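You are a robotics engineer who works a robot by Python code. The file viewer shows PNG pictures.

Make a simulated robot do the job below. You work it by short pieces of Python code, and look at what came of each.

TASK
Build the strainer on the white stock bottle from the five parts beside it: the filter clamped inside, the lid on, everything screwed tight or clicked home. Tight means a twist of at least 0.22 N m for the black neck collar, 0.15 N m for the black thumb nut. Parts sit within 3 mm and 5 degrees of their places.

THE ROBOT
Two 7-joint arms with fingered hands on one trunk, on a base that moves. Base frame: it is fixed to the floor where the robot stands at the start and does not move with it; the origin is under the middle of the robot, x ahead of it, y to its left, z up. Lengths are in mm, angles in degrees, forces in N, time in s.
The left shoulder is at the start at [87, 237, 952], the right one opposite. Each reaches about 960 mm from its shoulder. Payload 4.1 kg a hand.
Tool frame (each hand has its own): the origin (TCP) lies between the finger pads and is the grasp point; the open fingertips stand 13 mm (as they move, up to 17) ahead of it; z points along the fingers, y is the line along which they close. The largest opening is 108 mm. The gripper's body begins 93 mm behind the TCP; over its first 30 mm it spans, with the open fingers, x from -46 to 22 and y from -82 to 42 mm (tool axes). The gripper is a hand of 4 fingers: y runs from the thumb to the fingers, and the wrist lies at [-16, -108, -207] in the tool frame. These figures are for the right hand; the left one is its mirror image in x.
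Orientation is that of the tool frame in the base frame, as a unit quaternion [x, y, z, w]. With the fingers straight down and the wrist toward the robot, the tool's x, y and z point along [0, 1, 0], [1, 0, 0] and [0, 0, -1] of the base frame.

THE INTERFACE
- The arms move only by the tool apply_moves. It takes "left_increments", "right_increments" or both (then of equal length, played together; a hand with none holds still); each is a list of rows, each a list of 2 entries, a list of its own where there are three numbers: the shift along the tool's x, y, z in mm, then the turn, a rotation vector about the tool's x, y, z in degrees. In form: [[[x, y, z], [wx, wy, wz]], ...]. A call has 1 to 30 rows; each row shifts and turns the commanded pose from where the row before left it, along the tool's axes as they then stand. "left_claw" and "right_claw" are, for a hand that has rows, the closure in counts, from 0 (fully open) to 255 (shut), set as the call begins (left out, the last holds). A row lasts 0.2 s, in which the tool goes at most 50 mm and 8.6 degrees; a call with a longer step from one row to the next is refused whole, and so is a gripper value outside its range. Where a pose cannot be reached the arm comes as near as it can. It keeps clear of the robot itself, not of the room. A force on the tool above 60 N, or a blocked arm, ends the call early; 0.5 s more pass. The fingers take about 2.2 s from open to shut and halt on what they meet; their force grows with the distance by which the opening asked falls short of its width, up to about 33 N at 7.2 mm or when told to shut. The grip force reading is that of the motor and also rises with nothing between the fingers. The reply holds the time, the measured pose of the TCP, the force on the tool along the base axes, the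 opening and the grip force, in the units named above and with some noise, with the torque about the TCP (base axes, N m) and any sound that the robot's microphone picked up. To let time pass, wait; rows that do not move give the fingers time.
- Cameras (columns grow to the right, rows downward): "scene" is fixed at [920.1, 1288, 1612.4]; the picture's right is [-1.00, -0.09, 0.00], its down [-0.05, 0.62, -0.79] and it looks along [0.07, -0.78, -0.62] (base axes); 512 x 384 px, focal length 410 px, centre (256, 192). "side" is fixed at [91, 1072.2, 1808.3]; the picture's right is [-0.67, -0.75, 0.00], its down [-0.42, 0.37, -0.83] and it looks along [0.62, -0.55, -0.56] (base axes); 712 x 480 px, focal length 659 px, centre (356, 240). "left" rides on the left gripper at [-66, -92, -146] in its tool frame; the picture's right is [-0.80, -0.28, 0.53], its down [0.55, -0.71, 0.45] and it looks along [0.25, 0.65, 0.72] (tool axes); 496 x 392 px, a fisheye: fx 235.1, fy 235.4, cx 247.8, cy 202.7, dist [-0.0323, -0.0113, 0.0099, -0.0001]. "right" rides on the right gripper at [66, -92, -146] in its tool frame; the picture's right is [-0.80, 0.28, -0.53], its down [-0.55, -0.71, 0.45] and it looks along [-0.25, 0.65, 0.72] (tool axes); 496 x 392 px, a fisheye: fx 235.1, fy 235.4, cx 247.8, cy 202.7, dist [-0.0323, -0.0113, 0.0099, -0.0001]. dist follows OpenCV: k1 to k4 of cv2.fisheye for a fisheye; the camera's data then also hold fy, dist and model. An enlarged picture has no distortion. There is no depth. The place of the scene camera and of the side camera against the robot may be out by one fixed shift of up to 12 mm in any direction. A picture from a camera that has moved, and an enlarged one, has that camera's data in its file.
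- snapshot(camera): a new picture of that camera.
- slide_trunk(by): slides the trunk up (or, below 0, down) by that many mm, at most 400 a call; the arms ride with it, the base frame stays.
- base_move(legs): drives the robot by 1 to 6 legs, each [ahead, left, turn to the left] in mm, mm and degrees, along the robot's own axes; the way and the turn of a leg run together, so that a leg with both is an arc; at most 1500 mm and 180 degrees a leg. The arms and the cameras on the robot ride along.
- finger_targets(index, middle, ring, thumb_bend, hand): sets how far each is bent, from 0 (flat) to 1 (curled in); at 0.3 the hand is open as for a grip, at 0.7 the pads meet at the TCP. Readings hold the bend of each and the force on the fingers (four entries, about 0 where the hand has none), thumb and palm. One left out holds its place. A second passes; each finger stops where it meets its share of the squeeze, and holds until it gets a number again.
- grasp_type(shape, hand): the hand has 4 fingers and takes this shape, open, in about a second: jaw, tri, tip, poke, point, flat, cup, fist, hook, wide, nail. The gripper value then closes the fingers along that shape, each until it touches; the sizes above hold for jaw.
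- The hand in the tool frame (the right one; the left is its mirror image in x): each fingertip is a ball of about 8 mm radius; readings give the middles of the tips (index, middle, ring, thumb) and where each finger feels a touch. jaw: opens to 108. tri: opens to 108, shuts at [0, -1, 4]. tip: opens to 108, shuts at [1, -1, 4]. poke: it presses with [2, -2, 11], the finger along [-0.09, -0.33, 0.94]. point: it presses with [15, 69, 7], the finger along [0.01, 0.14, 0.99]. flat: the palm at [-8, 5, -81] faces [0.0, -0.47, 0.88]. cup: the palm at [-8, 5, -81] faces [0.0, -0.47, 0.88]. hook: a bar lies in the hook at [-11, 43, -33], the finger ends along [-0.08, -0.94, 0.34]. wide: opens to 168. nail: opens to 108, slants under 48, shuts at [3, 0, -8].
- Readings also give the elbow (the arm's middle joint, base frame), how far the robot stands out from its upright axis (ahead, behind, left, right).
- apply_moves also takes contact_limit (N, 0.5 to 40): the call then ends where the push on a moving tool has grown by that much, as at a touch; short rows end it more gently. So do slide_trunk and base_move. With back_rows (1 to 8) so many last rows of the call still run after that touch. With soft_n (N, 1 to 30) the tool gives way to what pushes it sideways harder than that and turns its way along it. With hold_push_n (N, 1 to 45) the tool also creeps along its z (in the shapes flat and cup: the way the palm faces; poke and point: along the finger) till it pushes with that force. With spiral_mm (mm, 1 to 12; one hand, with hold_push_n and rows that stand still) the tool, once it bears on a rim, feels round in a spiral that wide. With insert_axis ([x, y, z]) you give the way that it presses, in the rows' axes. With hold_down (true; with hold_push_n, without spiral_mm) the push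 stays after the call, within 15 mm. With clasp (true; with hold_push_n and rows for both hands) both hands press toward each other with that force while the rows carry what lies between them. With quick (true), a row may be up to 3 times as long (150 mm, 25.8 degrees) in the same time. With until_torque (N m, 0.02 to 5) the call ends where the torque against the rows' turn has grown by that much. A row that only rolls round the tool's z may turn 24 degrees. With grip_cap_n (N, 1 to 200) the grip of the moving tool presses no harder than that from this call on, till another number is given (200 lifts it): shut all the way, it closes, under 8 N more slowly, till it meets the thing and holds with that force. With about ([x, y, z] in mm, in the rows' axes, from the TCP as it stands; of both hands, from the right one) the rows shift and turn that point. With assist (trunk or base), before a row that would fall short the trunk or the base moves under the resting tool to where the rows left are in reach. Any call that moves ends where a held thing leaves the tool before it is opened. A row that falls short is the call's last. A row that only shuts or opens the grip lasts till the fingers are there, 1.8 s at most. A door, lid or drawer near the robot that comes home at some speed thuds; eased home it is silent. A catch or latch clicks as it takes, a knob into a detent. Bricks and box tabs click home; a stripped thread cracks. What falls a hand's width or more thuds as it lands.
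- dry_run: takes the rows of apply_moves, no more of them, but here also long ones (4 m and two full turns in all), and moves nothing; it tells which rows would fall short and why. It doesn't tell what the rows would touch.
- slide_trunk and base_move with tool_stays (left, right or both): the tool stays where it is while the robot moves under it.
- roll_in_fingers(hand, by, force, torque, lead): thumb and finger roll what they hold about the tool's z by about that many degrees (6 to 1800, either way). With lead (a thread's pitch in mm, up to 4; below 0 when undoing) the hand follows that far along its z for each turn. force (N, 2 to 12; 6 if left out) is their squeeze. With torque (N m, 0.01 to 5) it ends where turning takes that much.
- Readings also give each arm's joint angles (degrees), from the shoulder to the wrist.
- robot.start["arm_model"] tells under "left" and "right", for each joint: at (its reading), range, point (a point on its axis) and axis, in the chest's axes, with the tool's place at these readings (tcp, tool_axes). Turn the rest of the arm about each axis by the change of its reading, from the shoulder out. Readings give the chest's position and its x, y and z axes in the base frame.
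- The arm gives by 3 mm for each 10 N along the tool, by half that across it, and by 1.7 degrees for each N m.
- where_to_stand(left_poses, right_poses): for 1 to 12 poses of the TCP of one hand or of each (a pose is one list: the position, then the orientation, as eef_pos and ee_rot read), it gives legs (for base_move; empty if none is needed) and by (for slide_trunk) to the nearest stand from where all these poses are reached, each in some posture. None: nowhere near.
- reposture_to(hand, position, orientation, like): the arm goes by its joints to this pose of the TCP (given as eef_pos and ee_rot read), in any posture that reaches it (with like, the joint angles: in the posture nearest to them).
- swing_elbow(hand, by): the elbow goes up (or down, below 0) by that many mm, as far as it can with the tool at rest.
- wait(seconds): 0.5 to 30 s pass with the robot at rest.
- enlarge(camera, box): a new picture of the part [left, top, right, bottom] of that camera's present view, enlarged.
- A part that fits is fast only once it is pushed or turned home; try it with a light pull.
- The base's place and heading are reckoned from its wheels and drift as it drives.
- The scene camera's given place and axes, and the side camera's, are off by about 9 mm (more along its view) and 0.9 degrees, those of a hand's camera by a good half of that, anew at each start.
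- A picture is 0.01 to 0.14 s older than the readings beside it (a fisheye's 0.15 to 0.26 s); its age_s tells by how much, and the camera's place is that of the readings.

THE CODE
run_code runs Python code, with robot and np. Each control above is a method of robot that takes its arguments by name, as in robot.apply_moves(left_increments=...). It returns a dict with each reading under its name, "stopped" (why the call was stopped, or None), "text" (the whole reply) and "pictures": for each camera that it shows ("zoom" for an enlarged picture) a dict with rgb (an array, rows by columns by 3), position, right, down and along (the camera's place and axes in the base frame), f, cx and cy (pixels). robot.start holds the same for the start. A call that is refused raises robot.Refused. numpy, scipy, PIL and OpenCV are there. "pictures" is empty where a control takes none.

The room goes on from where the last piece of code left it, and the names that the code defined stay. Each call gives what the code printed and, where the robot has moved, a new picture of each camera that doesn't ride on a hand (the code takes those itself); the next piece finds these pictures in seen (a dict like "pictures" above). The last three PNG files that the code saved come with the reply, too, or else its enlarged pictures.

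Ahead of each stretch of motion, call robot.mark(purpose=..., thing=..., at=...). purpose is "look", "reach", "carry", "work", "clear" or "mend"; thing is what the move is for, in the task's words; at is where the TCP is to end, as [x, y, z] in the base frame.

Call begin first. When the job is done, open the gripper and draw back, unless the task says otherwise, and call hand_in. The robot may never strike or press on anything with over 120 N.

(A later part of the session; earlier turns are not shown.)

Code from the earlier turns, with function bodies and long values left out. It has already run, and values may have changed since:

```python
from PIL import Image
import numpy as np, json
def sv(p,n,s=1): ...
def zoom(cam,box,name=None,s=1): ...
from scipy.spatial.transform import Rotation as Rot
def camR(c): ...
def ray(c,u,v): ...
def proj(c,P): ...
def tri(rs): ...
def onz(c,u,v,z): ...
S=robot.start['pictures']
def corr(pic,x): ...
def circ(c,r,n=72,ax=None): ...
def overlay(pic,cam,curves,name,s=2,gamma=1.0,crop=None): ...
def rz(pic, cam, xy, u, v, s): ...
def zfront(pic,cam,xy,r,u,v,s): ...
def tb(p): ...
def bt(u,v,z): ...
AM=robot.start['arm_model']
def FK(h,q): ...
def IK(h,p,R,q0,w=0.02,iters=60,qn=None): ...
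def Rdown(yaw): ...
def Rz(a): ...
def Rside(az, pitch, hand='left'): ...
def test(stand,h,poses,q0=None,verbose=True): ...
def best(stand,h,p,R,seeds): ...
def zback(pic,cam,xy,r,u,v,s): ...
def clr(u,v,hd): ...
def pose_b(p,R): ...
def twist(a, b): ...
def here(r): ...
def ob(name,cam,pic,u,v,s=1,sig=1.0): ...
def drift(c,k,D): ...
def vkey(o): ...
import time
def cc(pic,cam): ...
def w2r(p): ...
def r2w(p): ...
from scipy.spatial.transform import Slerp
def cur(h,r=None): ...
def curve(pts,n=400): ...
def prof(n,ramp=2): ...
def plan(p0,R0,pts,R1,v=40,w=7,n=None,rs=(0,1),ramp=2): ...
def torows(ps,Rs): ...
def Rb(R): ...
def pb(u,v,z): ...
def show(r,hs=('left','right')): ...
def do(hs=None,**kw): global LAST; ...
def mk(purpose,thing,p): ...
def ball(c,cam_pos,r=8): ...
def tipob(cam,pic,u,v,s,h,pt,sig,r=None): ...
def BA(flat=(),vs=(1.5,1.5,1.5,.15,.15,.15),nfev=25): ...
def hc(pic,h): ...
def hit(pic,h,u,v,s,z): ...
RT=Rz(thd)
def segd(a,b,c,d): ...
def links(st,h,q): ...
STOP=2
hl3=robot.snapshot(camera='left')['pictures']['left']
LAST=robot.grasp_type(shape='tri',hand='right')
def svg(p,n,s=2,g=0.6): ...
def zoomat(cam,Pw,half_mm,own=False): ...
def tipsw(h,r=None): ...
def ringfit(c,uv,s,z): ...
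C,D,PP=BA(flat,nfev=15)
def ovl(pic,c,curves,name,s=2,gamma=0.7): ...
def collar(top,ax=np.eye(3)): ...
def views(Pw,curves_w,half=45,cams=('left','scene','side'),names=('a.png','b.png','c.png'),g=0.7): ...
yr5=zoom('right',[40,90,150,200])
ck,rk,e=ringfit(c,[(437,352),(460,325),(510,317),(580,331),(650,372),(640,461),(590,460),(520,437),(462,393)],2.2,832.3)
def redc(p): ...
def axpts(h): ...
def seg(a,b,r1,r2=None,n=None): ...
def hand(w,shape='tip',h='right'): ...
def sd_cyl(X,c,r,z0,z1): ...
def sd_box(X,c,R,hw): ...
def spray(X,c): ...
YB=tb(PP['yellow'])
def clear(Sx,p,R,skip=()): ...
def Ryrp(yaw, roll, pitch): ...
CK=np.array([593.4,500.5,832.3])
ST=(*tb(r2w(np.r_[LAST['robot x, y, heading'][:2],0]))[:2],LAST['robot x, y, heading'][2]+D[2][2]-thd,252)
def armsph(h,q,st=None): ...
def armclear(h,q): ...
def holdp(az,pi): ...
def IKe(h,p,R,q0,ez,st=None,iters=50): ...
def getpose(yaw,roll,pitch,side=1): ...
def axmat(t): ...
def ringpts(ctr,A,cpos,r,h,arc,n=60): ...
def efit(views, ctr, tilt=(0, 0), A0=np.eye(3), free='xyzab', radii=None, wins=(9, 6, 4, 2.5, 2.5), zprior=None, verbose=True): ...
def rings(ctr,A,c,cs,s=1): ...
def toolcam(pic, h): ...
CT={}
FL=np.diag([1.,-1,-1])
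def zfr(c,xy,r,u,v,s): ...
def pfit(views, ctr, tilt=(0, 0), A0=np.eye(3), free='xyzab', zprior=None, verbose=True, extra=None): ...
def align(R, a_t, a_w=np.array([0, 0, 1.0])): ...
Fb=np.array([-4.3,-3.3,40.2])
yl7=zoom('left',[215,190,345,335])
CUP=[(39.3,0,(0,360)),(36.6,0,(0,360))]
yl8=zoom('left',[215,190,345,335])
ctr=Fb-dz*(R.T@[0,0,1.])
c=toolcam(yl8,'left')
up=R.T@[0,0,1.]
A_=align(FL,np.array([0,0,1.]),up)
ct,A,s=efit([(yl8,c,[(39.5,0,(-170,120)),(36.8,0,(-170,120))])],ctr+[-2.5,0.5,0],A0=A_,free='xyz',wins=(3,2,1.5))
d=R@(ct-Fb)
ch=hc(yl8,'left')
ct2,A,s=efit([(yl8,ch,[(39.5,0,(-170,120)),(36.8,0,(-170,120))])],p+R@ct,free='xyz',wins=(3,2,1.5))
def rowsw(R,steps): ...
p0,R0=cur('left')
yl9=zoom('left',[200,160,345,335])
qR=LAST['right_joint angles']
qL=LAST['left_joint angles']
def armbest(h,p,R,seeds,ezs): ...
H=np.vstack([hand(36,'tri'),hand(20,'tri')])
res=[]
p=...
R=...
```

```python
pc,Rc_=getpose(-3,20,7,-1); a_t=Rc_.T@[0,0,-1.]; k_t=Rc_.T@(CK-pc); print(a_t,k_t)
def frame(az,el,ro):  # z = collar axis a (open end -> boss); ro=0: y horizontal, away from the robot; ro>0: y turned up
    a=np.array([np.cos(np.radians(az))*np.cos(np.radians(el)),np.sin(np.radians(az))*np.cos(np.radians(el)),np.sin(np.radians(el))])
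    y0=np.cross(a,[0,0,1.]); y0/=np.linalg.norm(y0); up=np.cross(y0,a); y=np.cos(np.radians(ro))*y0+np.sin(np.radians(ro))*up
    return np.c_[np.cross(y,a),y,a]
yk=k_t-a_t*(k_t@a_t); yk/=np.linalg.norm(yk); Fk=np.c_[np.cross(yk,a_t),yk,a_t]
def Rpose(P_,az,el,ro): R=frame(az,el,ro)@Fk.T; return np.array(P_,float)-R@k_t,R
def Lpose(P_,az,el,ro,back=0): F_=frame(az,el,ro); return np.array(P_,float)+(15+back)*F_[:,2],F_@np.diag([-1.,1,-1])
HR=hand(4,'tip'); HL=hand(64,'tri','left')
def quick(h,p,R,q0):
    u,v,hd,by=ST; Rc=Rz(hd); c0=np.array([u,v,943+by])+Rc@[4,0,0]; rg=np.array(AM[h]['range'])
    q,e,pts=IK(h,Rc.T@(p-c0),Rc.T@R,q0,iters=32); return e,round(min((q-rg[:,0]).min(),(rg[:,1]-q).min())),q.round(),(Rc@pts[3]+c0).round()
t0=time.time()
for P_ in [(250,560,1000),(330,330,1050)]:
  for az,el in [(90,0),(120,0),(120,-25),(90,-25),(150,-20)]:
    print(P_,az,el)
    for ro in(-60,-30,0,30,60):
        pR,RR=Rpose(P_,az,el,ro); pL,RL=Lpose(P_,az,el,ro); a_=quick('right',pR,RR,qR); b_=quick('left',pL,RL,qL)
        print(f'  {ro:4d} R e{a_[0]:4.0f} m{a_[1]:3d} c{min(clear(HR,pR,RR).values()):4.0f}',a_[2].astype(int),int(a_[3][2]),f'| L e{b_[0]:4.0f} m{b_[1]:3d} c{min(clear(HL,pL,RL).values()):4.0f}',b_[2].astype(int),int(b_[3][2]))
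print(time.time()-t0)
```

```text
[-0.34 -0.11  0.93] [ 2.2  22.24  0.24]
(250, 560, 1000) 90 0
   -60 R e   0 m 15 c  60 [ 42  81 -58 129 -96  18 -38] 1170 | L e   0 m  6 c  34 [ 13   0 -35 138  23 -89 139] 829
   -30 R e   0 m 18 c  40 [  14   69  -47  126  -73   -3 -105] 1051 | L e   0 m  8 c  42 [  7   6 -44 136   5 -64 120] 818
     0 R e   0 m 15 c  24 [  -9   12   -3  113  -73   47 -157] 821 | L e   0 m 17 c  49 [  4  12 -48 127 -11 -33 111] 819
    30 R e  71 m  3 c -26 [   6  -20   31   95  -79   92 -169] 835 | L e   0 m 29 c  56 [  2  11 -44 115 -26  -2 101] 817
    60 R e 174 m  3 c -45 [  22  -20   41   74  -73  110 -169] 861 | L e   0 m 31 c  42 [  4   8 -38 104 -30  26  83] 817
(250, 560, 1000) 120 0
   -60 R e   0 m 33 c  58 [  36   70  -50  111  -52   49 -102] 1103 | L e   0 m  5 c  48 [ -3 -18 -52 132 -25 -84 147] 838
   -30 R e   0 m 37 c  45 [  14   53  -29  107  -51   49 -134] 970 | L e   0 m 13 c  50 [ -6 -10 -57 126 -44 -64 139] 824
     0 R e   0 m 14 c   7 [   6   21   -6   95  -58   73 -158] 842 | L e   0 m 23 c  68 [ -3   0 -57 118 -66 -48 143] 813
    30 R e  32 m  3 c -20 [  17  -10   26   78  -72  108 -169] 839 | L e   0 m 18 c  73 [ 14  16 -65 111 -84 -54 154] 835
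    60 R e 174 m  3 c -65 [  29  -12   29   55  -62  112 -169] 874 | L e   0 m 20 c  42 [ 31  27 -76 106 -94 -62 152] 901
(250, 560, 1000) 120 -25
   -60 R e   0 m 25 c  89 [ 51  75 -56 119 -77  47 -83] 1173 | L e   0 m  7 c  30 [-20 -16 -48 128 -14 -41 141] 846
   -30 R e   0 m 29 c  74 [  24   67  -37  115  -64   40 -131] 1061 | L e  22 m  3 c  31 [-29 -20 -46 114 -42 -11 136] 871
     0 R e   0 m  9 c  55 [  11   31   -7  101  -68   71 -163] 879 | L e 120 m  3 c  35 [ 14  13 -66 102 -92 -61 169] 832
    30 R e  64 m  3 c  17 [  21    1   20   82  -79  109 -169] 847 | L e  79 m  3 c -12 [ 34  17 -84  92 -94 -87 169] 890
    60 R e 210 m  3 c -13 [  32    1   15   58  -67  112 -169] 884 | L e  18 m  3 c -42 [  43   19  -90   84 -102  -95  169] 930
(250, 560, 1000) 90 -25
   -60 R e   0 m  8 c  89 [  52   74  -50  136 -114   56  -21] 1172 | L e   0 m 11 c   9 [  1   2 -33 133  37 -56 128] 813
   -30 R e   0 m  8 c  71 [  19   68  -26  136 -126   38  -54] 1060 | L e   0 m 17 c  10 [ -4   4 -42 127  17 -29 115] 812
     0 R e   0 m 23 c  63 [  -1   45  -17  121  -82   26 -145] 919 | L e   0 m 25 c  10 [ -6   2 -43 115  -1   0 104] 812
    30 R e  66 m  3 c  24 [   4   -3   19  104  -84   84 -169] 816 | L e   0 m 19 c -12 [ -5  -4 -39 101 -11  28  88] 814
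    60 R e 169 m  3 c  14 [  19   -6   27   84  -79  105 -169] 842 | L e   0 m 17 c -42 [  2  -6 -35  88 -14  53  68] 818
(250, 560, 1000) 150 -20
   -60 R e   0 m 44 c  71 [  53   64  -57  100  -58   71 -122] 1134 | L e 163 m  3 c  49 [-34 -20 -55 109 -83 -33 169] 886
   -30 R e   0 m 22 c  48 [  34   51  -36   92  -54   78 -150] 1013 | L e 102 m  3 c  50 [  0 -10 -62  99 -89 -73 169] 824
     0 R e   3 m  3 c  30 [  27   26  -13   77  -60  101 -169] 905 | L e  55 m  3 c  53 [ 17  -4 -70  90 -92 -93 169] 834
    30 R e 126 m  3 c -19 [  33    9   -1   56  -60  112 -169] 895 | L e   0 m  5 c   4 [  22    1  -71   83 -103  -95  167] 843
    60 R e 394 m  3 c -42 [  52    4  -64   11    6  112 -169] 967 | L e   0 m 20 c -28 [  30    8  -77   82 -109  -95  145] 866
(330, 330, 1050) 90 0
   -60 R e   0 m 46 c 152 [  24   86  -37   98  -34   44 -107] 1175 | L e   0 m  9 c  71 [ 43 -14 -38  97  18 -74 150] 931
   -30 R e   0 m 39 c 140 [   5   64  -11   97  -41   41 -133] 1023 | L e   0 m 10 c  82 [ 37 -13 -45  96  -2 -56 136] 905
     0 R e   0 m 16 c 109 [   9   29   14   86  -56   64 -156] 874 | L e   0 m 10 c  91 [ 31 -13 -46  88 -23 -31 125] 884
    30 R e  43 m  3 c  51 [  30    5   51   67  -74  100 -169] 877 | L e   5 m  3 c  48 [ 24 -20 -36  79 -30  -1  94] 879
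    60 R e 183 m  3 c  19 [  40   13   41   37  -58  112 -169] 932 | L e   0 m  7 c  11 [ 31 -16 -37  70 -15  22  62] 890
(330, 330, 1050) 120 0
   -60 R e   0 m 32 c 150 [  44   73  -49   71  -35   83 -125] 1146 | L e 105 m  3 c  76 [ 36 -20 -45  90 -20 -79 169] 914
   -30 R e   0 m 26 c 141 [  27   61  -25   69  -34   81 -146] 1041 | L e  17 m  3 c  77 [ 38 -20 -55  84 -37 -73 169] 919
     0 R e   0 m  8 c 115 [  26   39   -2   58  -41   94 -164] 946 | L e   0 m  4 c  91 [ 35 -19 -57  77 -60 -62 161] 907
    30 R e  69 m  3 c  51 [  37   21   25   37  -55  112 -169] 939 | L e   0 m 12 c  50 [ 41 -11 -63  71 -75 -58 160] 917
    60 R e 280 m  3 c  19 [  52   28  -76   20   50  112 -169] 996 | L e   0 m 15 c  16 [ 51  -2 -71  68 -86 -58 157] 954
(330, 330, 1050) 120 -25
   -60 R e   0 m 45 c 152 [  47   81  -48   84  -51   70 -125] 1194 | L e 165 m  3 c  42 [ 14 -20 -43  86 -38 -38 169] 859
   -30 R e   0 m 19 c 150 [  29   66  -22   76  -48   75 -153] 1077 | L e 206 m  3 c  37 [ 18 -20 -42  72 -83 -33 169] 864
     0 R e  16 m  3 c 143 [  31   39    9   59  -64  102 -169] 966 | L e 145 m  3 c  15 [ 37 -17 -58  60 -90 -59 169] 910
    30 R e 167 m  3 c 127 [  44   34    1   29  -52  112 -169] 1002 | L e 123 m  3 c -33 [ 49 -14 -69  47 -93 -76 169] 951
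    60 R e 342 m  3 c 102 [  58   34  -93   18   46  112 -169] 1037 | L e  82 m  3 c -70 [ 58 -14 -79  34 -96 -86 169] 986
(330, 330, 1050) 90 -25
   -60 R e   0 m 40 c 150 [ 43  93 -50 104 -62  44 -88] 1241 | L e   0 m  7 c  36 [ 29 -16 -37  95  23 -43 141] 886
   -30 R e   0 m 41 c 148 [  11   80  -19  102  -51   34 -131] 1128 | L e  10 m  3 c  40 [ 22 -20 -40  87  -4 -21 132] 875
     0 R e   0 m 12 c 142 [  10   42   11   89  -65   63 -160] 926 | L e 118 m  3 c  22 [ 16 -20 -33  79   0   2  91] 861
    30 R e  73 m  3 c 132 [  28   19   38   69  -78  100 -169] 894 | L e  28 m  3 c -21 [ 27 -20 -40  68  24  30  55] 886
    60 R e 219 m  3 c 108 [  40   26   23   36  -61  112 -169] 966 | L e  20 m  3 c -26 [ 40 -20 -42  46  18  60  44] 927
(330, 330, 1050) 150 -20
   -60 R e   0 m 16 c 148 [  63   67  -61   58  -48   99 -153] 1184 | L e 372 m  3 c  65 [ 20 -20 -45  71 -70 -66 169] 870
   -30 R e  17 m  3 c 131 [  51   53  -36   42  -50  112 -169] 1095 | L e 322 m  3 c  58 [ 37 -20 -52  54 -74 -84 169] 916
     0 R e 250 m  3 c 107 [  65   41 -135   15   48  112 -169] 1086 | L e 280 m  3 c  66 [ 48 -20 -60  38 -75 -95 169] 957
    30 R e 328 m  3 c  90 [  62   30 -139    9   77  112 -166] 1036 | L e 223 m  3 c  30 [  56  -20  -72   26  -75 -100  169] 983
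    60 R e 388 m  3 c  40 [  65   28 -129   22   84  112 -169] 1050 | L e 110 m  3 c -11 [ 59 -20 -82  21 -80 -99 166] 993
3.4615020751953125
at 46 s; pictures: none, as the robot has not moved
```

```python
def hh(pR,RR,pL,RL,HR_,HL_):
    A=HR_[:,:3]@RR.T+pR; B=HL_[:,:3]@RL.T+pL; return (np.linalg.norm(A[:,None]-B[None],axis=2)-HR_[:,3,None]-HL_[None,:,3]).min()
for P_ in [(290,520,1000),(250,440,1000),(250,600,960)]:
  for az,el in [(110,15),(125,25),(140,20)]:
    print(P_,az,el)
    for ro,rl in((-90,0),(-70,20),(-55,35)):
        pR,RR=Rpose(P_,az,el,ro); pL,RL=Lpose(P_,az,el,rl); a_=quick('right',pR,RR,qR); b_=quick('left',pL,RL,qL)
        print(f'  {ro:4d} R e{a_[0]:4.0f} m{a_[1]:3d} c{min(clear(HR,pR,RR).values()):4.0f}',a_[2].astype(int),int(a_[3][2]),armclear('right',a_[2])[1],f'|{rl:3d} L e{b_[0]:4.0f} m{b_[1]:3d} c{min(clear(HL,pL,RL).values()):4.0f}',b_[2].astype(int),int(b_[3][2]),armclear('left',b_[2])[1],'hh %.0f'%hh(pR,RR,pL,RL,HR,HL))
```

```text
(290, 520, 1000) 110 15
   -90 R e   0 m 47 c  46 [ 46  67 -56  94 -42  68 -80] 1118 146 |  0 L e   0 m 23 c  65 [ 15   1 -56 121 -35 -65 121] 829 -35 hh 22
   -70 R e   0 m 43 c  40 [ 34  68 -48 101 -40  53 -97] 1086 114 | 20 L e   0 m 27 c  70 [ 15   8 -57 117 -44 -50 118] 831 -34 hh 22
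   -55 R e   0 m 40 c  38 [  23   64  -40  104  -39   46 -111] 1042 71 | 35 L e   0 m 30 c  69 [ 16  12 -56 114 -53 -38 118] 836 -28 hh 22
(290, 520, 1000) 125 25
   -90 R e   0 m 29 c  36 [ 52  58 -64  79 -33  86 -93] 1103 93 |  0 L e   0 m 15 c  81 [ 19  -8 -59 115 -46 -88 120] 845 -20 hh 22
   -70 R e   0 m 41 c  30 [  39   60  -53   86  -32   74 -106] 1062 68 | 20 L e   0 m 24 c  85 [ 22   1 -63 116 -49 -79 115] 845 -20 hh 22
   -55 R e   0 m 47 c  25 [  30   57  -44   90  -31   68 -117] 1020 42 | 35 L e   0 m 28 c  87 [ 26   9 -67 116 -50 -72 112] 857 -7 hh 22
(290, 520, 1000) 140 20
   -90 R e   0 m 17 c  39 [  63   54  -75   70  -34   98 -103] 1135 81 |  0 L e   0 m  8 c  82 [ 16 -15 -61 105 -63 -90 132] 850 -15 hh 22
   -70 R e   0 m 26 c  30 [  51   56  -62   76  -33   89 -113] 1088 86 | 20 L e   0 m 16 c  86 [ 19  -7 -64 105 -66 -84 124] 843 -22 hh 22
   -55 R e   0 m 31 c  20 [  41   54  -52   78  -32   84 -123] 1045 59 | 35 L e   0 m 23 c  90 [ 23   0 -68 106 -67 -81 118] 847 -18 hh 22
(250, 440, 1000) 110 15
   -90 R e   0 m 42 c  74 [ 41  77 -57  95 -35  73 -90] 1152 154 |  0 L e   0 m 16 c  84 [ 18  -7 -63 111 -43 -69 128] 841 -24 hh 22
   -70 R e   0 m 43 c  68 [  26   78  -45  101  -31   60 -109] 1124 125 | 20 L e   0 m 23 c  82 [ 20   0 -65 108 -52 -56 125] 840 -25 hh 22
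   -55 R e   0 m 41 c  57 [  14   73  -34  103  -30   54 -122] 1077 86 | 35 L e   0 m 27 c  72 [ 22   4 -65 106 -60 -47 124] 845 -20 hh 22
(250, 440, 1000) 125 25
   -90 R e   0 m 23 c  55 [  49   68  -66   80  -29   92 -100] 1131 119 |  0 L e   0 m  7 c  90 [ 23 -16 -66 103 -49 -91 128] 866 1 hh 22
   -70 R e   0 m 34 c  47 [  35   69  -53   86  -27   81 -113] 1093 90 | 20 L e   0 m 14 c  85 [ 26  -9 -69 105 -53 -83 120] 861 -3 hh 22
   -55 R e   0 m 39 c  40 [  24   66  -43   89  -25   76 -124] 1052 52 | 35 L e   0 m 21 c  77 [ 30  -2 -72 106 -54 -77 115] 867 3 hh 22
(250, 440, 1000) 140 20
   -90 R e   0 m 13 c  47 [  61   64  -78   72  -33  102 -110] 1157 149 |  0 L e  20 m  3 c  90 [ 23 -20 -68  92 -61 -98 141] 875 10 hh 22
   -70 R e   0 m 21 c  39 [  48   65  -63   77  -30   94 -120] 1112 112 | 20 L e   0 m  6 c  83 [ 23 -17 -70  92 -68 -90 129] 866 3 hh 22
   -55 R e   0 m 25 c  33 [  37   63  -52   78  -28   90 -129] 1070 74 | 35 L e   0 m 12 c  75 [ 26 -11 -72  94 -69 -86 122] 865 -1 hh 22
(250, 600, 960) 110 15
   -90 R e   0 m 40 c  51 [ 42  62 -57 104 -51  57 -72] 1079 67 |  0 L e   0 m 14 c  33 [  1  10 -56 130 -39 -57 120] 815 -50 hh 22
   -70 R e   0 m 34 c  42 [ 31  63 -52 110 -51  42 -90] 1049 58 | 20 L e   0 m 19 c  46 [  2  18 -56 125 -51 -41 122] 824 -40 hh 22
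   -55 R e   0 m 32 c  35 [  20   59  -46  112  -50   35 -106] 1005 25 | 35 L e   0 m 24 c  56 [  3  21 -53 120 -64 -29 127] 831 -37 hh 22
(250, 600, 960) 125 25
   -90 R e   0 m 40 c  41 [ 46  54 -62  90 -39  75 -87] 1060 22 |  0 L e   0 m 17 c  40 [  4   0 -62 127 -51 -81 118] 815 -49 hh 22
   -70 R e   0 m 48 c  34 [  34   55  -54   96  -39   63 -102] 1021 32 | 20 L e   0 m 18 c  49 [ 10  11 -66 126 -55 -73 116] 823 -42 hh 22
   -55 R e   0 m 46 c  17 [  24   52  -47   98  -38   57 -115] 980 0 | 35 L e   0 m 19 c  57 [ 15  20 -70 125 -58 -68 116] 842 -22 hh 22
(250, 600, 960) 140 20
   -90 R e   0 m 29 c  33 [ 57  50 -71  82 -40  86 -95] 1091 23 |  0 L e   0 m 16 c  45 [  0  -7 -63 117 -69 -83 131] 819 -45 hh 22
   -70 R e   0 m 38 c  30 [  45   52  -60   87  -40   77 -108] 1045 20 | 20 L e   0 m 26 c  53 [  6   3 -67 116 -72 -79 125] 816 -49 hh 22
   -55 R e   0 m 43 c  18 [  35   50  -53   89  -39   72 -120] 1003 11 | 35 L e   0 m 28 c  60 [ 12  10 -71 116 -74 -78 122] 824 -40 hh 22
at 46 s; pictures: none, as the robot has not moved
```

```python
def elbrange(h,p,R,q0):
    out=[]; q=q0
    for ez in(1150,1080,1010,940,870):
        q1,e,el=IKe(h,p,R,q,ez,iters=30 if ez==1150 else 14); rg=np.array(AM[h]['range']); q=q1
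        if e<2: out.append((int(el[2]),int(min((q1-rg[:,0]).min(),(rg[:,1]-q1).min())),int(q1[1])))
    return out
for P_ in [(300,520,1060),(260,560,1000)]:
  for az,el in [(100,25),(100,45),(125,25),(125,45),(150,45)]:
    print(P_,az,el)
    for ro,rl in((-90,0),(-55,35),(-30,60)):
        pR,RR=Rpose(P_,az,el,ro); pL,RL=Lpose(P_,az,el,rl); a_=quick('right',pR,RR,qR)
        print(f'  {ro:4d} R e{a_[0]:4.0f} m{a_[1]:3d} c{min(clear(HR,pR,RR).values()):4.0f}',a_[2].astype(int),int(a_[3][2]),armclear('right',a_[2])[1],f'|{rl:3d} L',elbrange('left',pL,RL,qL))
```

```text
(300, 520, 1060) 100 25
   -90 R e   0 m 44 c  93 [ 42  70 -50 100 -33  60 -74] 1119 162 |  0 L [(1080, 12, 32), (1010, 12, 26), (939, 13, 17), (870, 15, 0)]
   -55 R e   0 m 31 c  84 [  19   65  -35  113  -34   34 -104] 1042 97 | 35 L [(1150, 12, 39), (1080, 19, 38), (1010, 19, 33), (940, 18, 26), (870, 17, 13)]
   -30 R e   0 m 32 c  68 [   6   45  -22  112  -42   31 -125] 923 33 | 60 L [(1150, 15, 43), (1080, 27, 41), (1010, 27, 37), (940, 25, 29), (870, 20, 16)]
(300, 520, 1060) 100 45
   -90 R e   0 m 47 c  78 [ 32  63 -47  97 -19  62 -84] 1055 78 |  0 L [(1150, 11, 29), (1080, 12, 23), (1010, 10, 15), (940, 7, 2)]
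   -55 R e   0 m 34 c  67 [  12   53  -31  110  -23   37 -110] 965 35 | 35 L [(1150, 13, 38), (1080, 13, 33), (1009, 13, 26), (940, 13, 16), (871, 11, -11)]
   -30 R e   0 m 33 c  36 [   2   32  -20  111  -34   33 -126] 867 -17 | 60 L [(1150, 18, 43), (1080, 16, 39), (1010, 15, 32), (940, 14, 21), (870, 14, 0)]
(300, 520, 1060) 125 25
   -90 R e   0 m 27 c  92 [ 57  60 -63  80 -29  88 -88] 1133 124 |  0 L [(940, 4, 4), (870, 10, -12)]
   -55 R e   0 m 49 c  75 [  34   60  -44   93  -28   66 -111] 1051 92 | 35 L [(1150, 8, 23), (1080, 12, 22), (1010, 17, 19), (940, 21, 14), (870, 23, 4)]
   -30 R e   0 m 43 c  59 [  20   48  -29   95  -30   60 -129] 956 30 | 60 L [(1149, 20, 28), (1080, 21, 28), (1010, 21, 26), (940, 22, 21), (869, 23, 11)]
(300, 520, 1060) 125 45
   -90 R e   0 m 22 c  71 [ 49  54 -60  76 -18  93 -88] 1076 67 |  0 L []
   -55 R e   0 m 47 c  61 [  28   54  -42   91  -18   68 -109] 1001 30 | 35 L [(1150, 9, 23), (1080, 7, 19), (1010, 8, 13), (939, 12, 4), (875, 4, -18)]
   -30 R e   0 m 47 c  48 [  15   42  -29   97  -21   58 -125] 919 2 | 60 L [(1150, 13, 30), (1080, 14, 27), (1010, 14, 21), (940, 15, 13), (870, 17, -3)]
(300, 520, 1060) 150 45
   -90 R e  57 m  3 c  57 [  70   44  -92   54  -10  112 -105] 1136 30 |  0 L []
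   -55 R e   0 m 17 c  58 [  45   47  -56   70  -15   98 -110] 1033 24 | 35 L []
   -30 R e   0 m 30 c  29 [  31   43  -42   79  -15   85 -122] 962 -8 | 60 L [(940, 6, -1)]
(260, 560, 1000) 100 25
   -90 R e   0 m 37 c  56 [ 35  67 -52 107 -39  51 -76] 1084 103 |  0 L [(1079, 2, 35), (1010, 8, 33), (940, 8, 27), (870, 9, 17)]
   -55 R e   0 m 28 c  38 [  12   60  -38  116  -41   29 -108] 999 38 | 35 L [(1150, 3, 39), (1080, 15, 41), (1010, 17, 39), (940, 16, 34), (870, 15, 24)]
   -30 R e   0 m 31 c  24 [  -2   37  -23  113  -49   33 -130] 882 -2 | 60 L [(1150, 9, 43), (1080, 18, 45), (1010, 25, 43), (940, 24, 37), (870, 20, 26)]
(260, 560, 1000) 100 45
   -90 R e   0 m 42 c  40 [ 25  60 -49 102 -24  57 -89] 1019 19 |  0 L [(1150, 4, 33), (1080, 5, 29), (1010, 6, 24), (940, 7, 16), (870, 10, 0)]
   -55 R e   0 m 32 c  19 [   4   47  -34  112  -29   36 -115] 926 4 | 35 L [(1150, 8, 41), (1080, 8, 39), (1010, 7, 34), (939, 7, 27), (869, 7, 14)]
   -30 R e   0 m 35 c   2 [  -7   25  -22  109  -40   38 -132] 842 -47 | 60 L [(1150, 14, 46), (1080, 13, 44), (1010, 11, 40), (939, 10, 32), (870, 8, 19)]
(260, 560, 1000) 125 25
   -90 R e   0 m 36 c  50 [ 49  59 -62  89 -35  79 -88] 1093 79 |  0 L [(869, 10, 5)]
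   -55 R e   0 m 46 c  37 [  27   57  -45   98  -33   61 -114] 1013 34 | 35 L [(1080, 3, 22), (1010, 11, 23), (940, 18, 21), (870, 19, 15)]
   -30 R e   0 m 39 c  18 [  12   43  -30   98  -36   59 -133] 917 -17 | 60 L [(1150, 9, 25), (1080, 19, 29), (1010, 19, 30), (940, 20, 28), (870, 20, 22)]
(260, 560, 1000) 125 45
   -90 R e   0 m 29 c  33 [ 43  53 -61  83 -22  86 -91] 1041 30 |  0 L []
   -55 R e   0 m 49 c  22 [  21   50  -44   95  -23   65 -114] 964 -18 | 35 L [(1150, 3, 23), (1080, 3, 22), (1010, 5, 20), (940, 9, 14), (870, 14, 5)]
   -30 R e   0 m 43 c -20 [   8   37  -31   98  -27   58 -129] 885 -37 | 60 L [(1150, 8, 30), (1080, 9, 30), (1010, 9, 28), (939, 10, 22), (870, 11, 13)]
(260, 560, 1000) 150 45
   -90 R e   0 m  4 c  13 [  60   43  -81   63  -20  111 -102] 1080 -26 |  0 L []
   -55 R e   0 m 23 c  -5 [  39   46  -58   76  -20   92 -115] 998 -12 | 35 L [(870, 3, -10)]
   -30 R e   0 m 32 c -10 [  24   39  -43   82  -20   83 -127] 927 -40 | 60 L [(870, 13, 0)]
at 46 s; pictures: none, as the robot has not moved
```

```python
p0,R0=cur('left'); upt=R0.T@[0,0,1.]
rows=[[list(map(float,np.array(s)+upt*z)),[0,0,0]] for s,z in [((-0.7,-1.5,0),1),((-0.7,-1.3,0),1.5),((0,0,0),3),((0,0,0),8),((0,0,0),14),((0,0,0),14)]]
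mk('clear','filter',p0+[0,0,42])
r=do(left_increments=rows,left_claw=153)
yl10=zoom('left',[215,170,360,345]); svg(yl10,'a.png',2.2,0.7)
```

```text
t 47.6 stopped None
  > left joints allow a turn about the tool's z of: [190.0, -100.0]
left pos [1261.9  352.3  925.6] tab [214.32 442.93 925.6 ] yaw -44.7 z [0.022, 0.033, -0.999] F [0.1, -0.2, 1.8] T [-0.02, 0.0, 0.0] w 44.9 gf 0.0
   q [71.2, 6.3, -77.3, 110.9, 32.4, -90.6, 77.6] elb [ 263.  842. 1073.] tips [[-9.4, 28.9, 4.2], [9.4, 29.1, 3.8], [27.7, -7.9, -60.0], [3.1, -30.6, 3.1]] ff [0.0, 0.0, 0.0, 0.0, 0.0, 0.0]
at 48 s; pictures: scene, side, a.png
```

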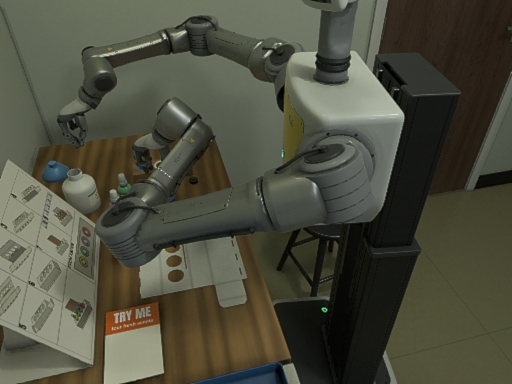

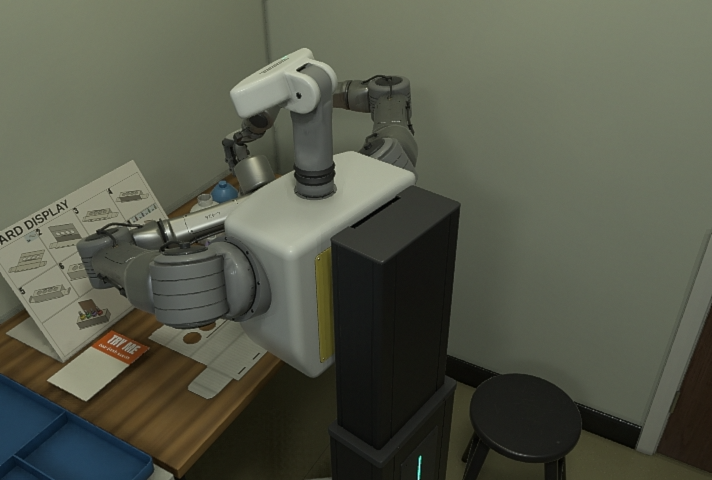

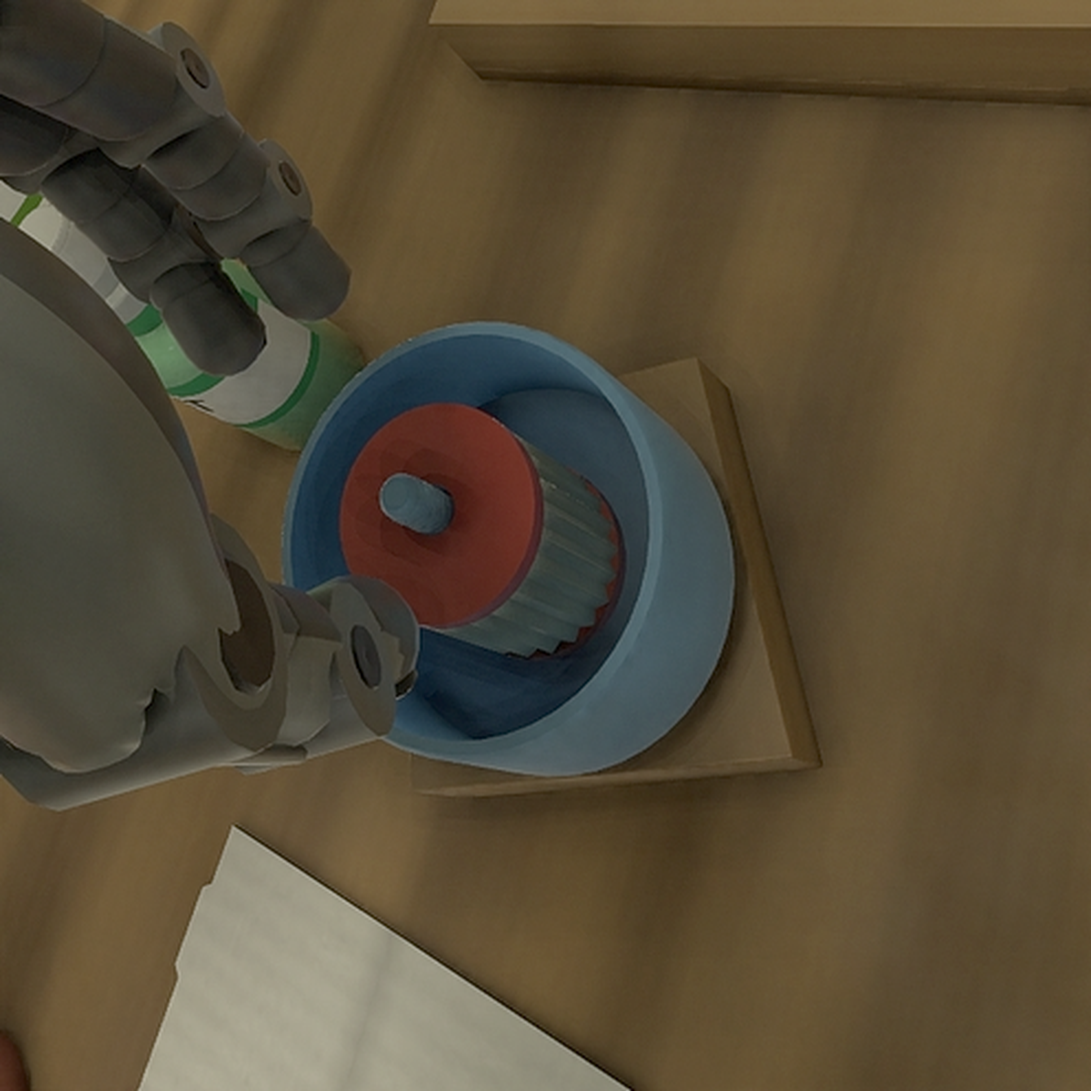

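```python
def totab(p,R): return tb(r2w(p)),RT.T@Rz(D[STOP][2])@R
def pathclear(Hm,ps,Rs,skip=()):
    out={}
    for p,R in zip(ps,Rs):
        for k,v in clear(Hm,*totab(p,R),skip=skip).items(): out[k]=min(out.get(k,1e9),v)
    return {k:round(v) for k,v in out.items() if v<60}
PH=(275,550,1020); AZ,EL,RO,RLo=100,22,-60,35
pw,Rw=Lpose(PH,AZ,EL,RLo,back=90)
p0,R0=cur('left'); rowsL,psL,RsL=plan(p0,R0,[p0+[0,0,70],pb(*pw)+[-10,-80,0],pb(*pw)],Rb(Rw),v=30,w=6,rs=(0.1,1))
RY=Ryrp(-15,10,12); pY=np.r_[YB[:2],903]-RY@[0.3,-1.5,3.8]
p0,R0=cur('right'); rowsR,psR,RsR=plan(p0,R0,[pb(500,300,975),pb(pY[0]-8,pY[1]-15,975),pb(pY[0]-4,pY[1]-3,pY[2]+35)],Rb(RY),n=len(rowsL))
print(len(rowsL),pw,pathclear(hand(66,'tri','left'),psL,RsL),pathclear(hand(38,'tri'),psR,RsR))
print(robot.dry_run(left_increments=rowsL,right_increments=rowsR)['text'])
```

```text
16 [ 258.09  645.88 1059.33] {'mint': 47, 'cup': 24} {'wall': 25, 'poster': 42, 'white': 41, 'yellow': 19}
every row is in reach
left fingertips at the last pose, as now bent (base frame): [[1261.0, 556.0, 1082.0], [1267.0, 566.0, 1067.0], [1214.0, 620.0, 1058.0], [1216.0, 551.0, 1041.0]]
right fingertips at the last pose, as now bent (base frame): [[1594.0, 476.0, 939.0], [1593.0, 456.0, 936.0], [1575.0, 425.0, 1002.0], [1588.0, 467.0, 938.0]]
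at 48 s; pictures: scene, side
```

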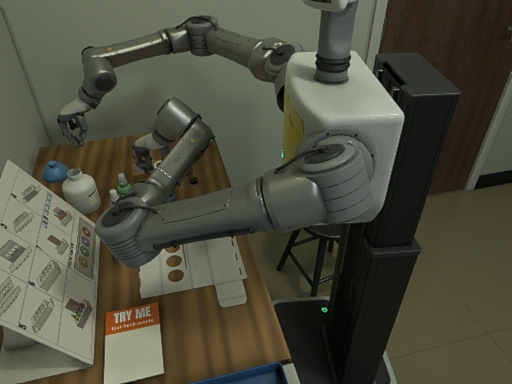

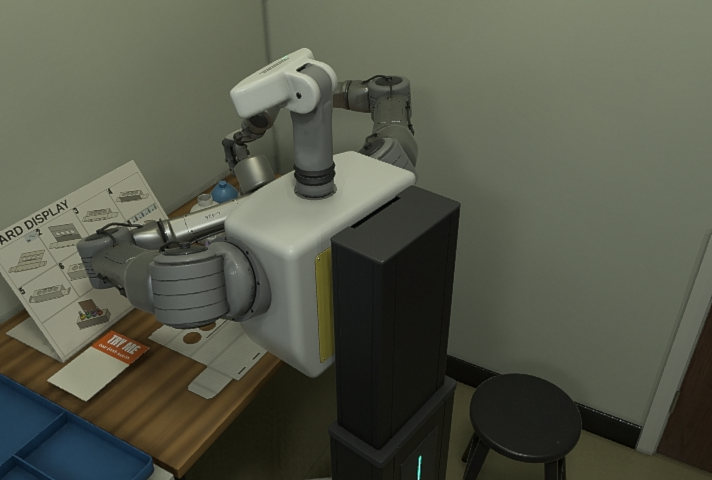

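```python
mk('mend','yellow bottle that blocks the black neck collar',pb(*pY))
r=do(left_increments=rowsL,right_increments=rowsR,left_claw=100,right_claw=170)
print(armclear('left',r['left_joint angles']),armclear('right',r['right_joint angles']))
yr7=zoom('right',[110,170,290,350]); c=cc(yr7,'right')
ovl(yr7,c,[circ(np.r_[PP['yellow'][:2],z],r_) for z,r_ in [(914,8),(890,11),(862,19)]]+collar(ck-[0,0,30],np.diag([1,-1,-1]))[3:],'a.png',2.2)
hr8=robot.snapshot(camera='right')['pictures']['right']; svg(hr8,'b.png',2,0.8)
```

```text
t 52.0 stopped None
  > left joints allow a turn about the tool's z of: [300.0, -10.0]
  > right joints allow a turn about the tool's z of: [110.0, -30.0]
  > the left forearm leant on something, up to 37 N
  > hardest press of base, trunk or arm so far: 37 N
left pos [1237.7  556.8 1061.6] tab [ 259.82  643.77 1061.6 ] yaw -5.1 z [0.454, -0.806, -0.38] F [0.5, -0.5, 0.0] T [-0.03, -0.01, 0.0] w 63.0 gf 0.1
   q [20.2, 34.8, -53.1, 140.7, -21.8, -45.0, 102.7] elb [  91. 1133.  893.] tips [[-10.0, 40.0, 4.4], [9.2, 39.3, 4.4], [27.0, -6.1, -59.8], [4.8, -40.4, 2.5]] ff [0.0, 0.0, 0.1, 0.0, 0.0, 0.0]
right pos [1590.7  466.7  941.5] tab [562.45 440.92 941.5 ] yaw -17.2 z [0.198, 0.184, -0.963] F [-0.3, 0.4, -0.7] T [0.03, 0.0, -0.02] w 36.6 gf 0.1
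   q [69.9, 48.9, -63.0, 77.9, -134.0, 53.2, -116.3] elb [ 130.  248. 1161.] tips [[9.8, 26.3, 4.6], [-9.4, 24.8, 3.6], [-27.1, -7.7, -60.2], [-1.3, -26.1, 2.7]] ff [0.0, 0.0, 0.1, 0.1, 0.0, 0.0]
('table', 33) ('poster', 111)
at 52 s; hardest press of base, trunk or arm so far: 37 N; pictures: scene, side, a.png, b.png
```

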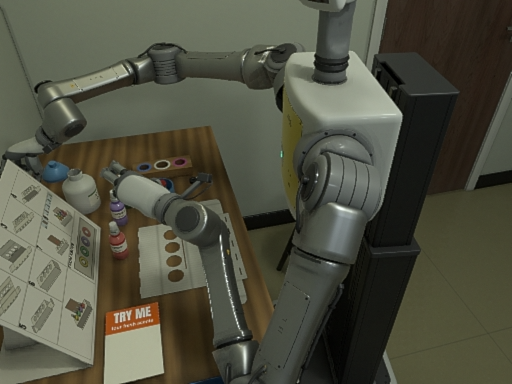

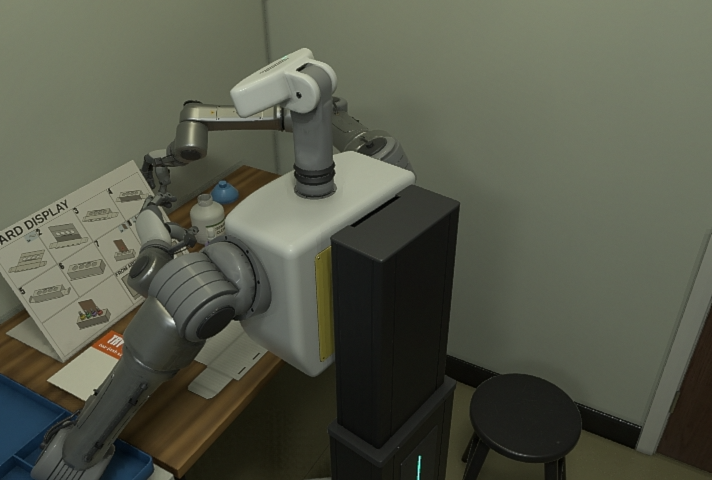

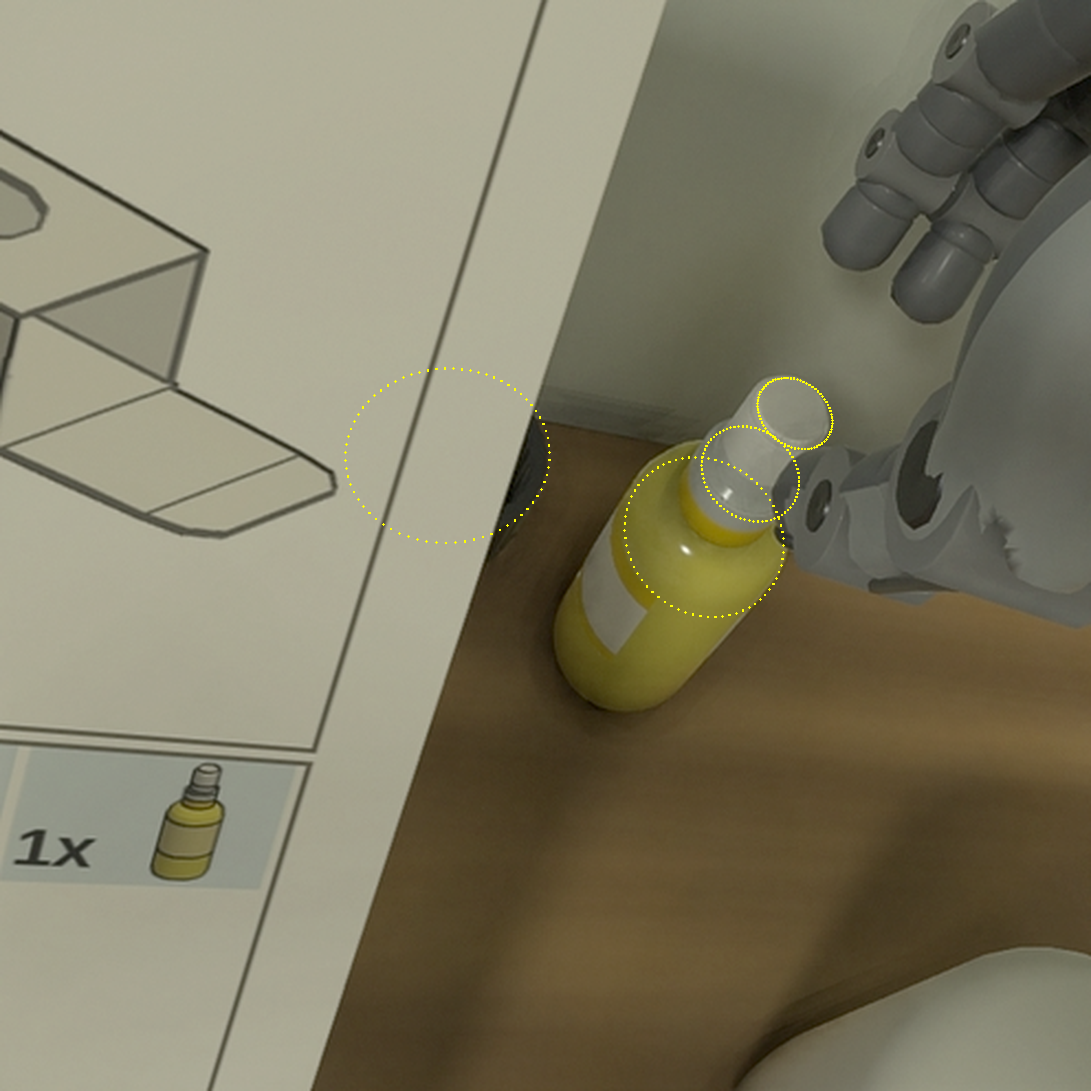

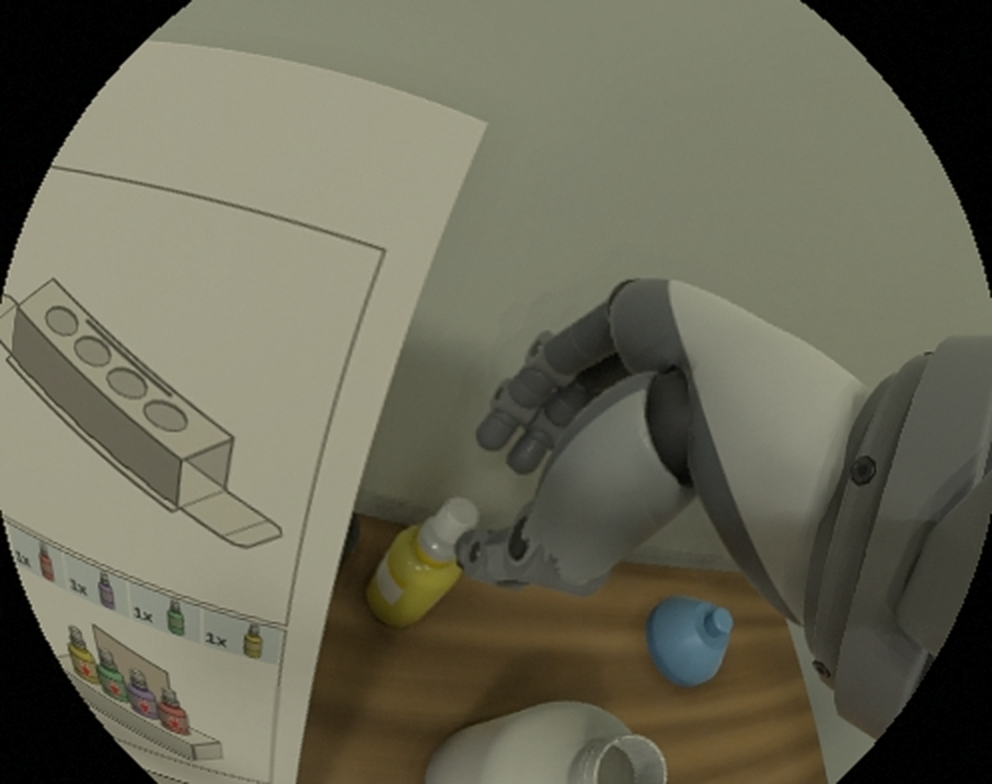

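```python
mk('mend','left elbow off the blue tray',LAST['left_eef_pos'])
r=robot.swing_elbow(hand='left',by=170); LAST=r; show(r,['left'])
s1=robot.snapshot(camera='side')['pictures']['side']; s2=robot.snapshot(camera='scene')['pictures']['scene']
a=np.hstack([np.asarray(S['side']['rgb'])[330:480,0:240],np.asarray(s1['rgb'])[330:480,0:240]]); Image.fromarray(a.astype(np.uint8)).resize((1440,450),Image.LANCZOS).save('a.png')
a=np.hstack([np.asarray(S['scene']['rgb'])[290:384,90:320],np.asarray(s2['rgb'])[290:384,90:320]]); Image.fromarray(a.astype(np.uint8)).resize((1380,282),Image.LANCZOS).save('b.png')
```

```text
t 53.5 stopped None
  > the left forearm leant on something, up to 40 N
  > hardest press of base, trunk or arm so far: 37 N
left pos [1236.4  559.3 1060.5] tab [ 259.43  646.56 1060.5 ] yaw -4.8 z [0.456, -0.806, -0.378] F [-0.6, 0.0, -0.2] T [0.01, -0.02, 0.0] w 63.0 gf 0.1
   q [51.3, 54.0, -85.2, 137.8, -43.4, -56.4, 149.4] elb [ 219. 1173. 1067.] tips [[-10.0, 40.0, 4.4], [9.2, 39.3, 4.4], [27.0, -6.1, -59.8], [4.8, -40.4, 2.5]] ff [0.0, 0.0, 0.0, 0.0, 0.0, 0.0]
at 54 s; hardest press of base, trunk or arm so far: 37 N; pictures: scene, side, a.png, b.png
```

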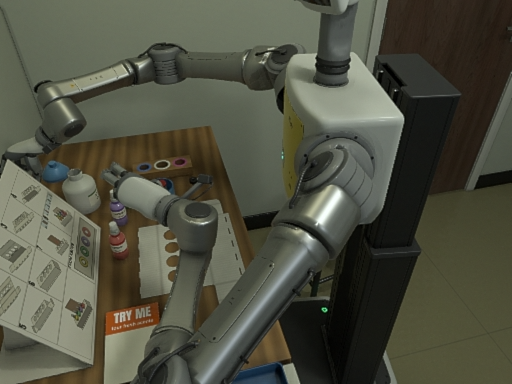

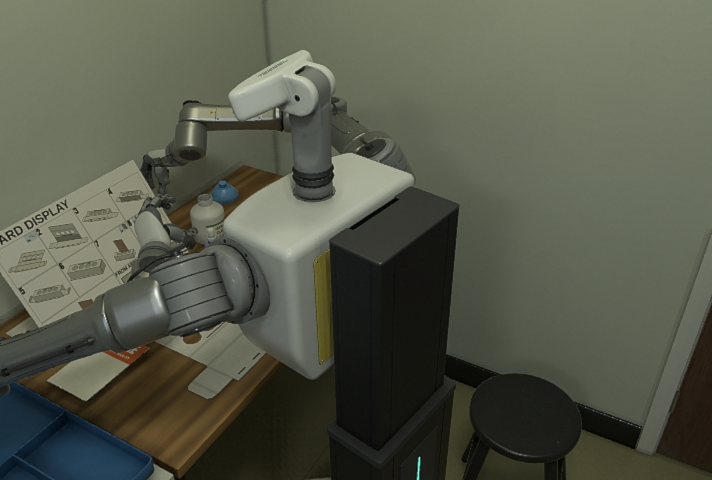

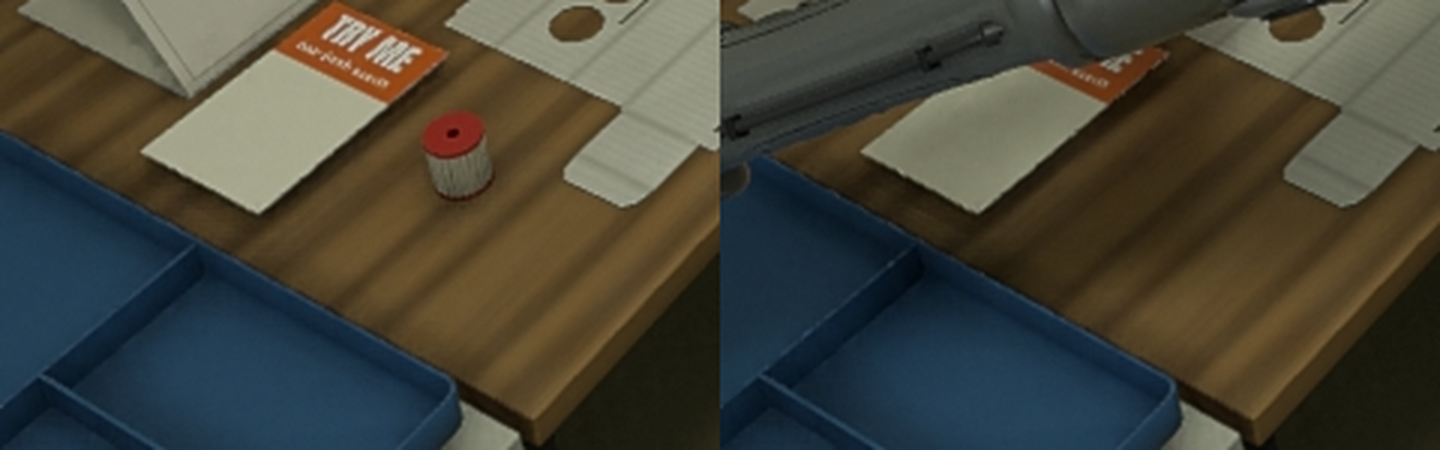

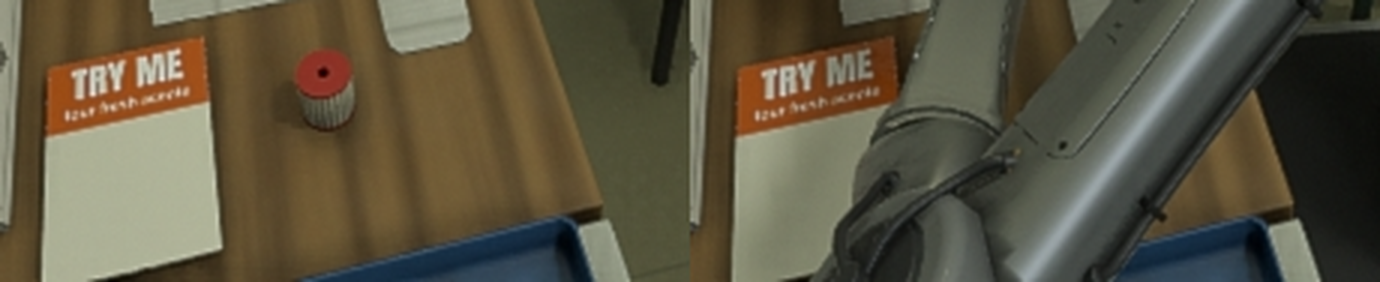

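```python
def simq(h,q0,ps,Rs,W=None,sub=3):
    ch=np.array(LAST['chest position']); Rch=np.array(LAST['chest axes']).T; q=np.array(q0,float); rg=np.array(AM[h]['range']); out=[]
    p00,R00,_,_=FK(h,q); dp=p00-Rch.T@(ps[0]-ch)
    for i in range(1,len(ps)):
        sl=Slerp([0,1],Rot.from_matrix([Rs[i-1],Rs[i]]))
        for s in np.linspace(0,1,sub+1)[1:]:
            p=Rch.T@(ps[i-1]+(ps[i]-ps[i-1])*s-ch)+dp; R=Rch.T@sl(s).as_matrix()
            for it in range(2):
                pp,RR,pts,axs=FK(h,q); J=np.vstack([np.cross(axs,pp-pts).T/200,axs.T]); e=np.r_[(p-pp)/200,Rot.from_matrix(R@RR.T).as_rotvec()]
                w=np.ones(7) if W is None else W
                q=np.clip(q+np.degrees((w[:,None]*J.T)@np.linalg.solve((J*w)@J.T+1e-4*np.eye(6),e)),rg[:,0]+1,rg[:,1]-1)
        out.append(q.copy())
    return np.array(out)
def elb(h,q):
    return tb(r2w(np.array(LAST['chest axes']).T@FK(h,q)[2][3]+LAST['chest position'])).round()
qs=simq('left',[71.2,6.3,-77.3,110.9,32.4,-90.6,77.6],psL,RsL); print(qs[-1].round(),elb('left',qs[-1]))
qs=simq('right',qR,psR,RsR); print(qs[-1].round(),elb('right',qs[-1]),LAST['right_joint angles'])
c=hc(yr7,'right'); Yr=onz(c,792/2.2,412/2.2,914.6); print(Yr,w2r(PP['yellow']))
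print('poster edge',[tb(tri([ray(cc(hr8,'right'),487/2,123/2),ray(cc(hl3,'left'),265/2,180/2)])[0])])
```

```text
[ 20.  35. -53. 140. -23. -45. 104.] [  89. 1134.  895.]
[  70.   49.  -63.   77. -133.   52. -118.] [ 131.  247. 1158.] [70.0, 49.0, -63.0, 77.8, -133.6, 53.1, -116.6]
[1592.73  471.48  914.6 ] [1593.52  470.85  913.95]
poster edge [array([ 546.05,  504.16, 1064.26])]
at 54 s; hardest press of base, trunk or arm so far: 37 N; pictures: none, as the robot has not moved
```

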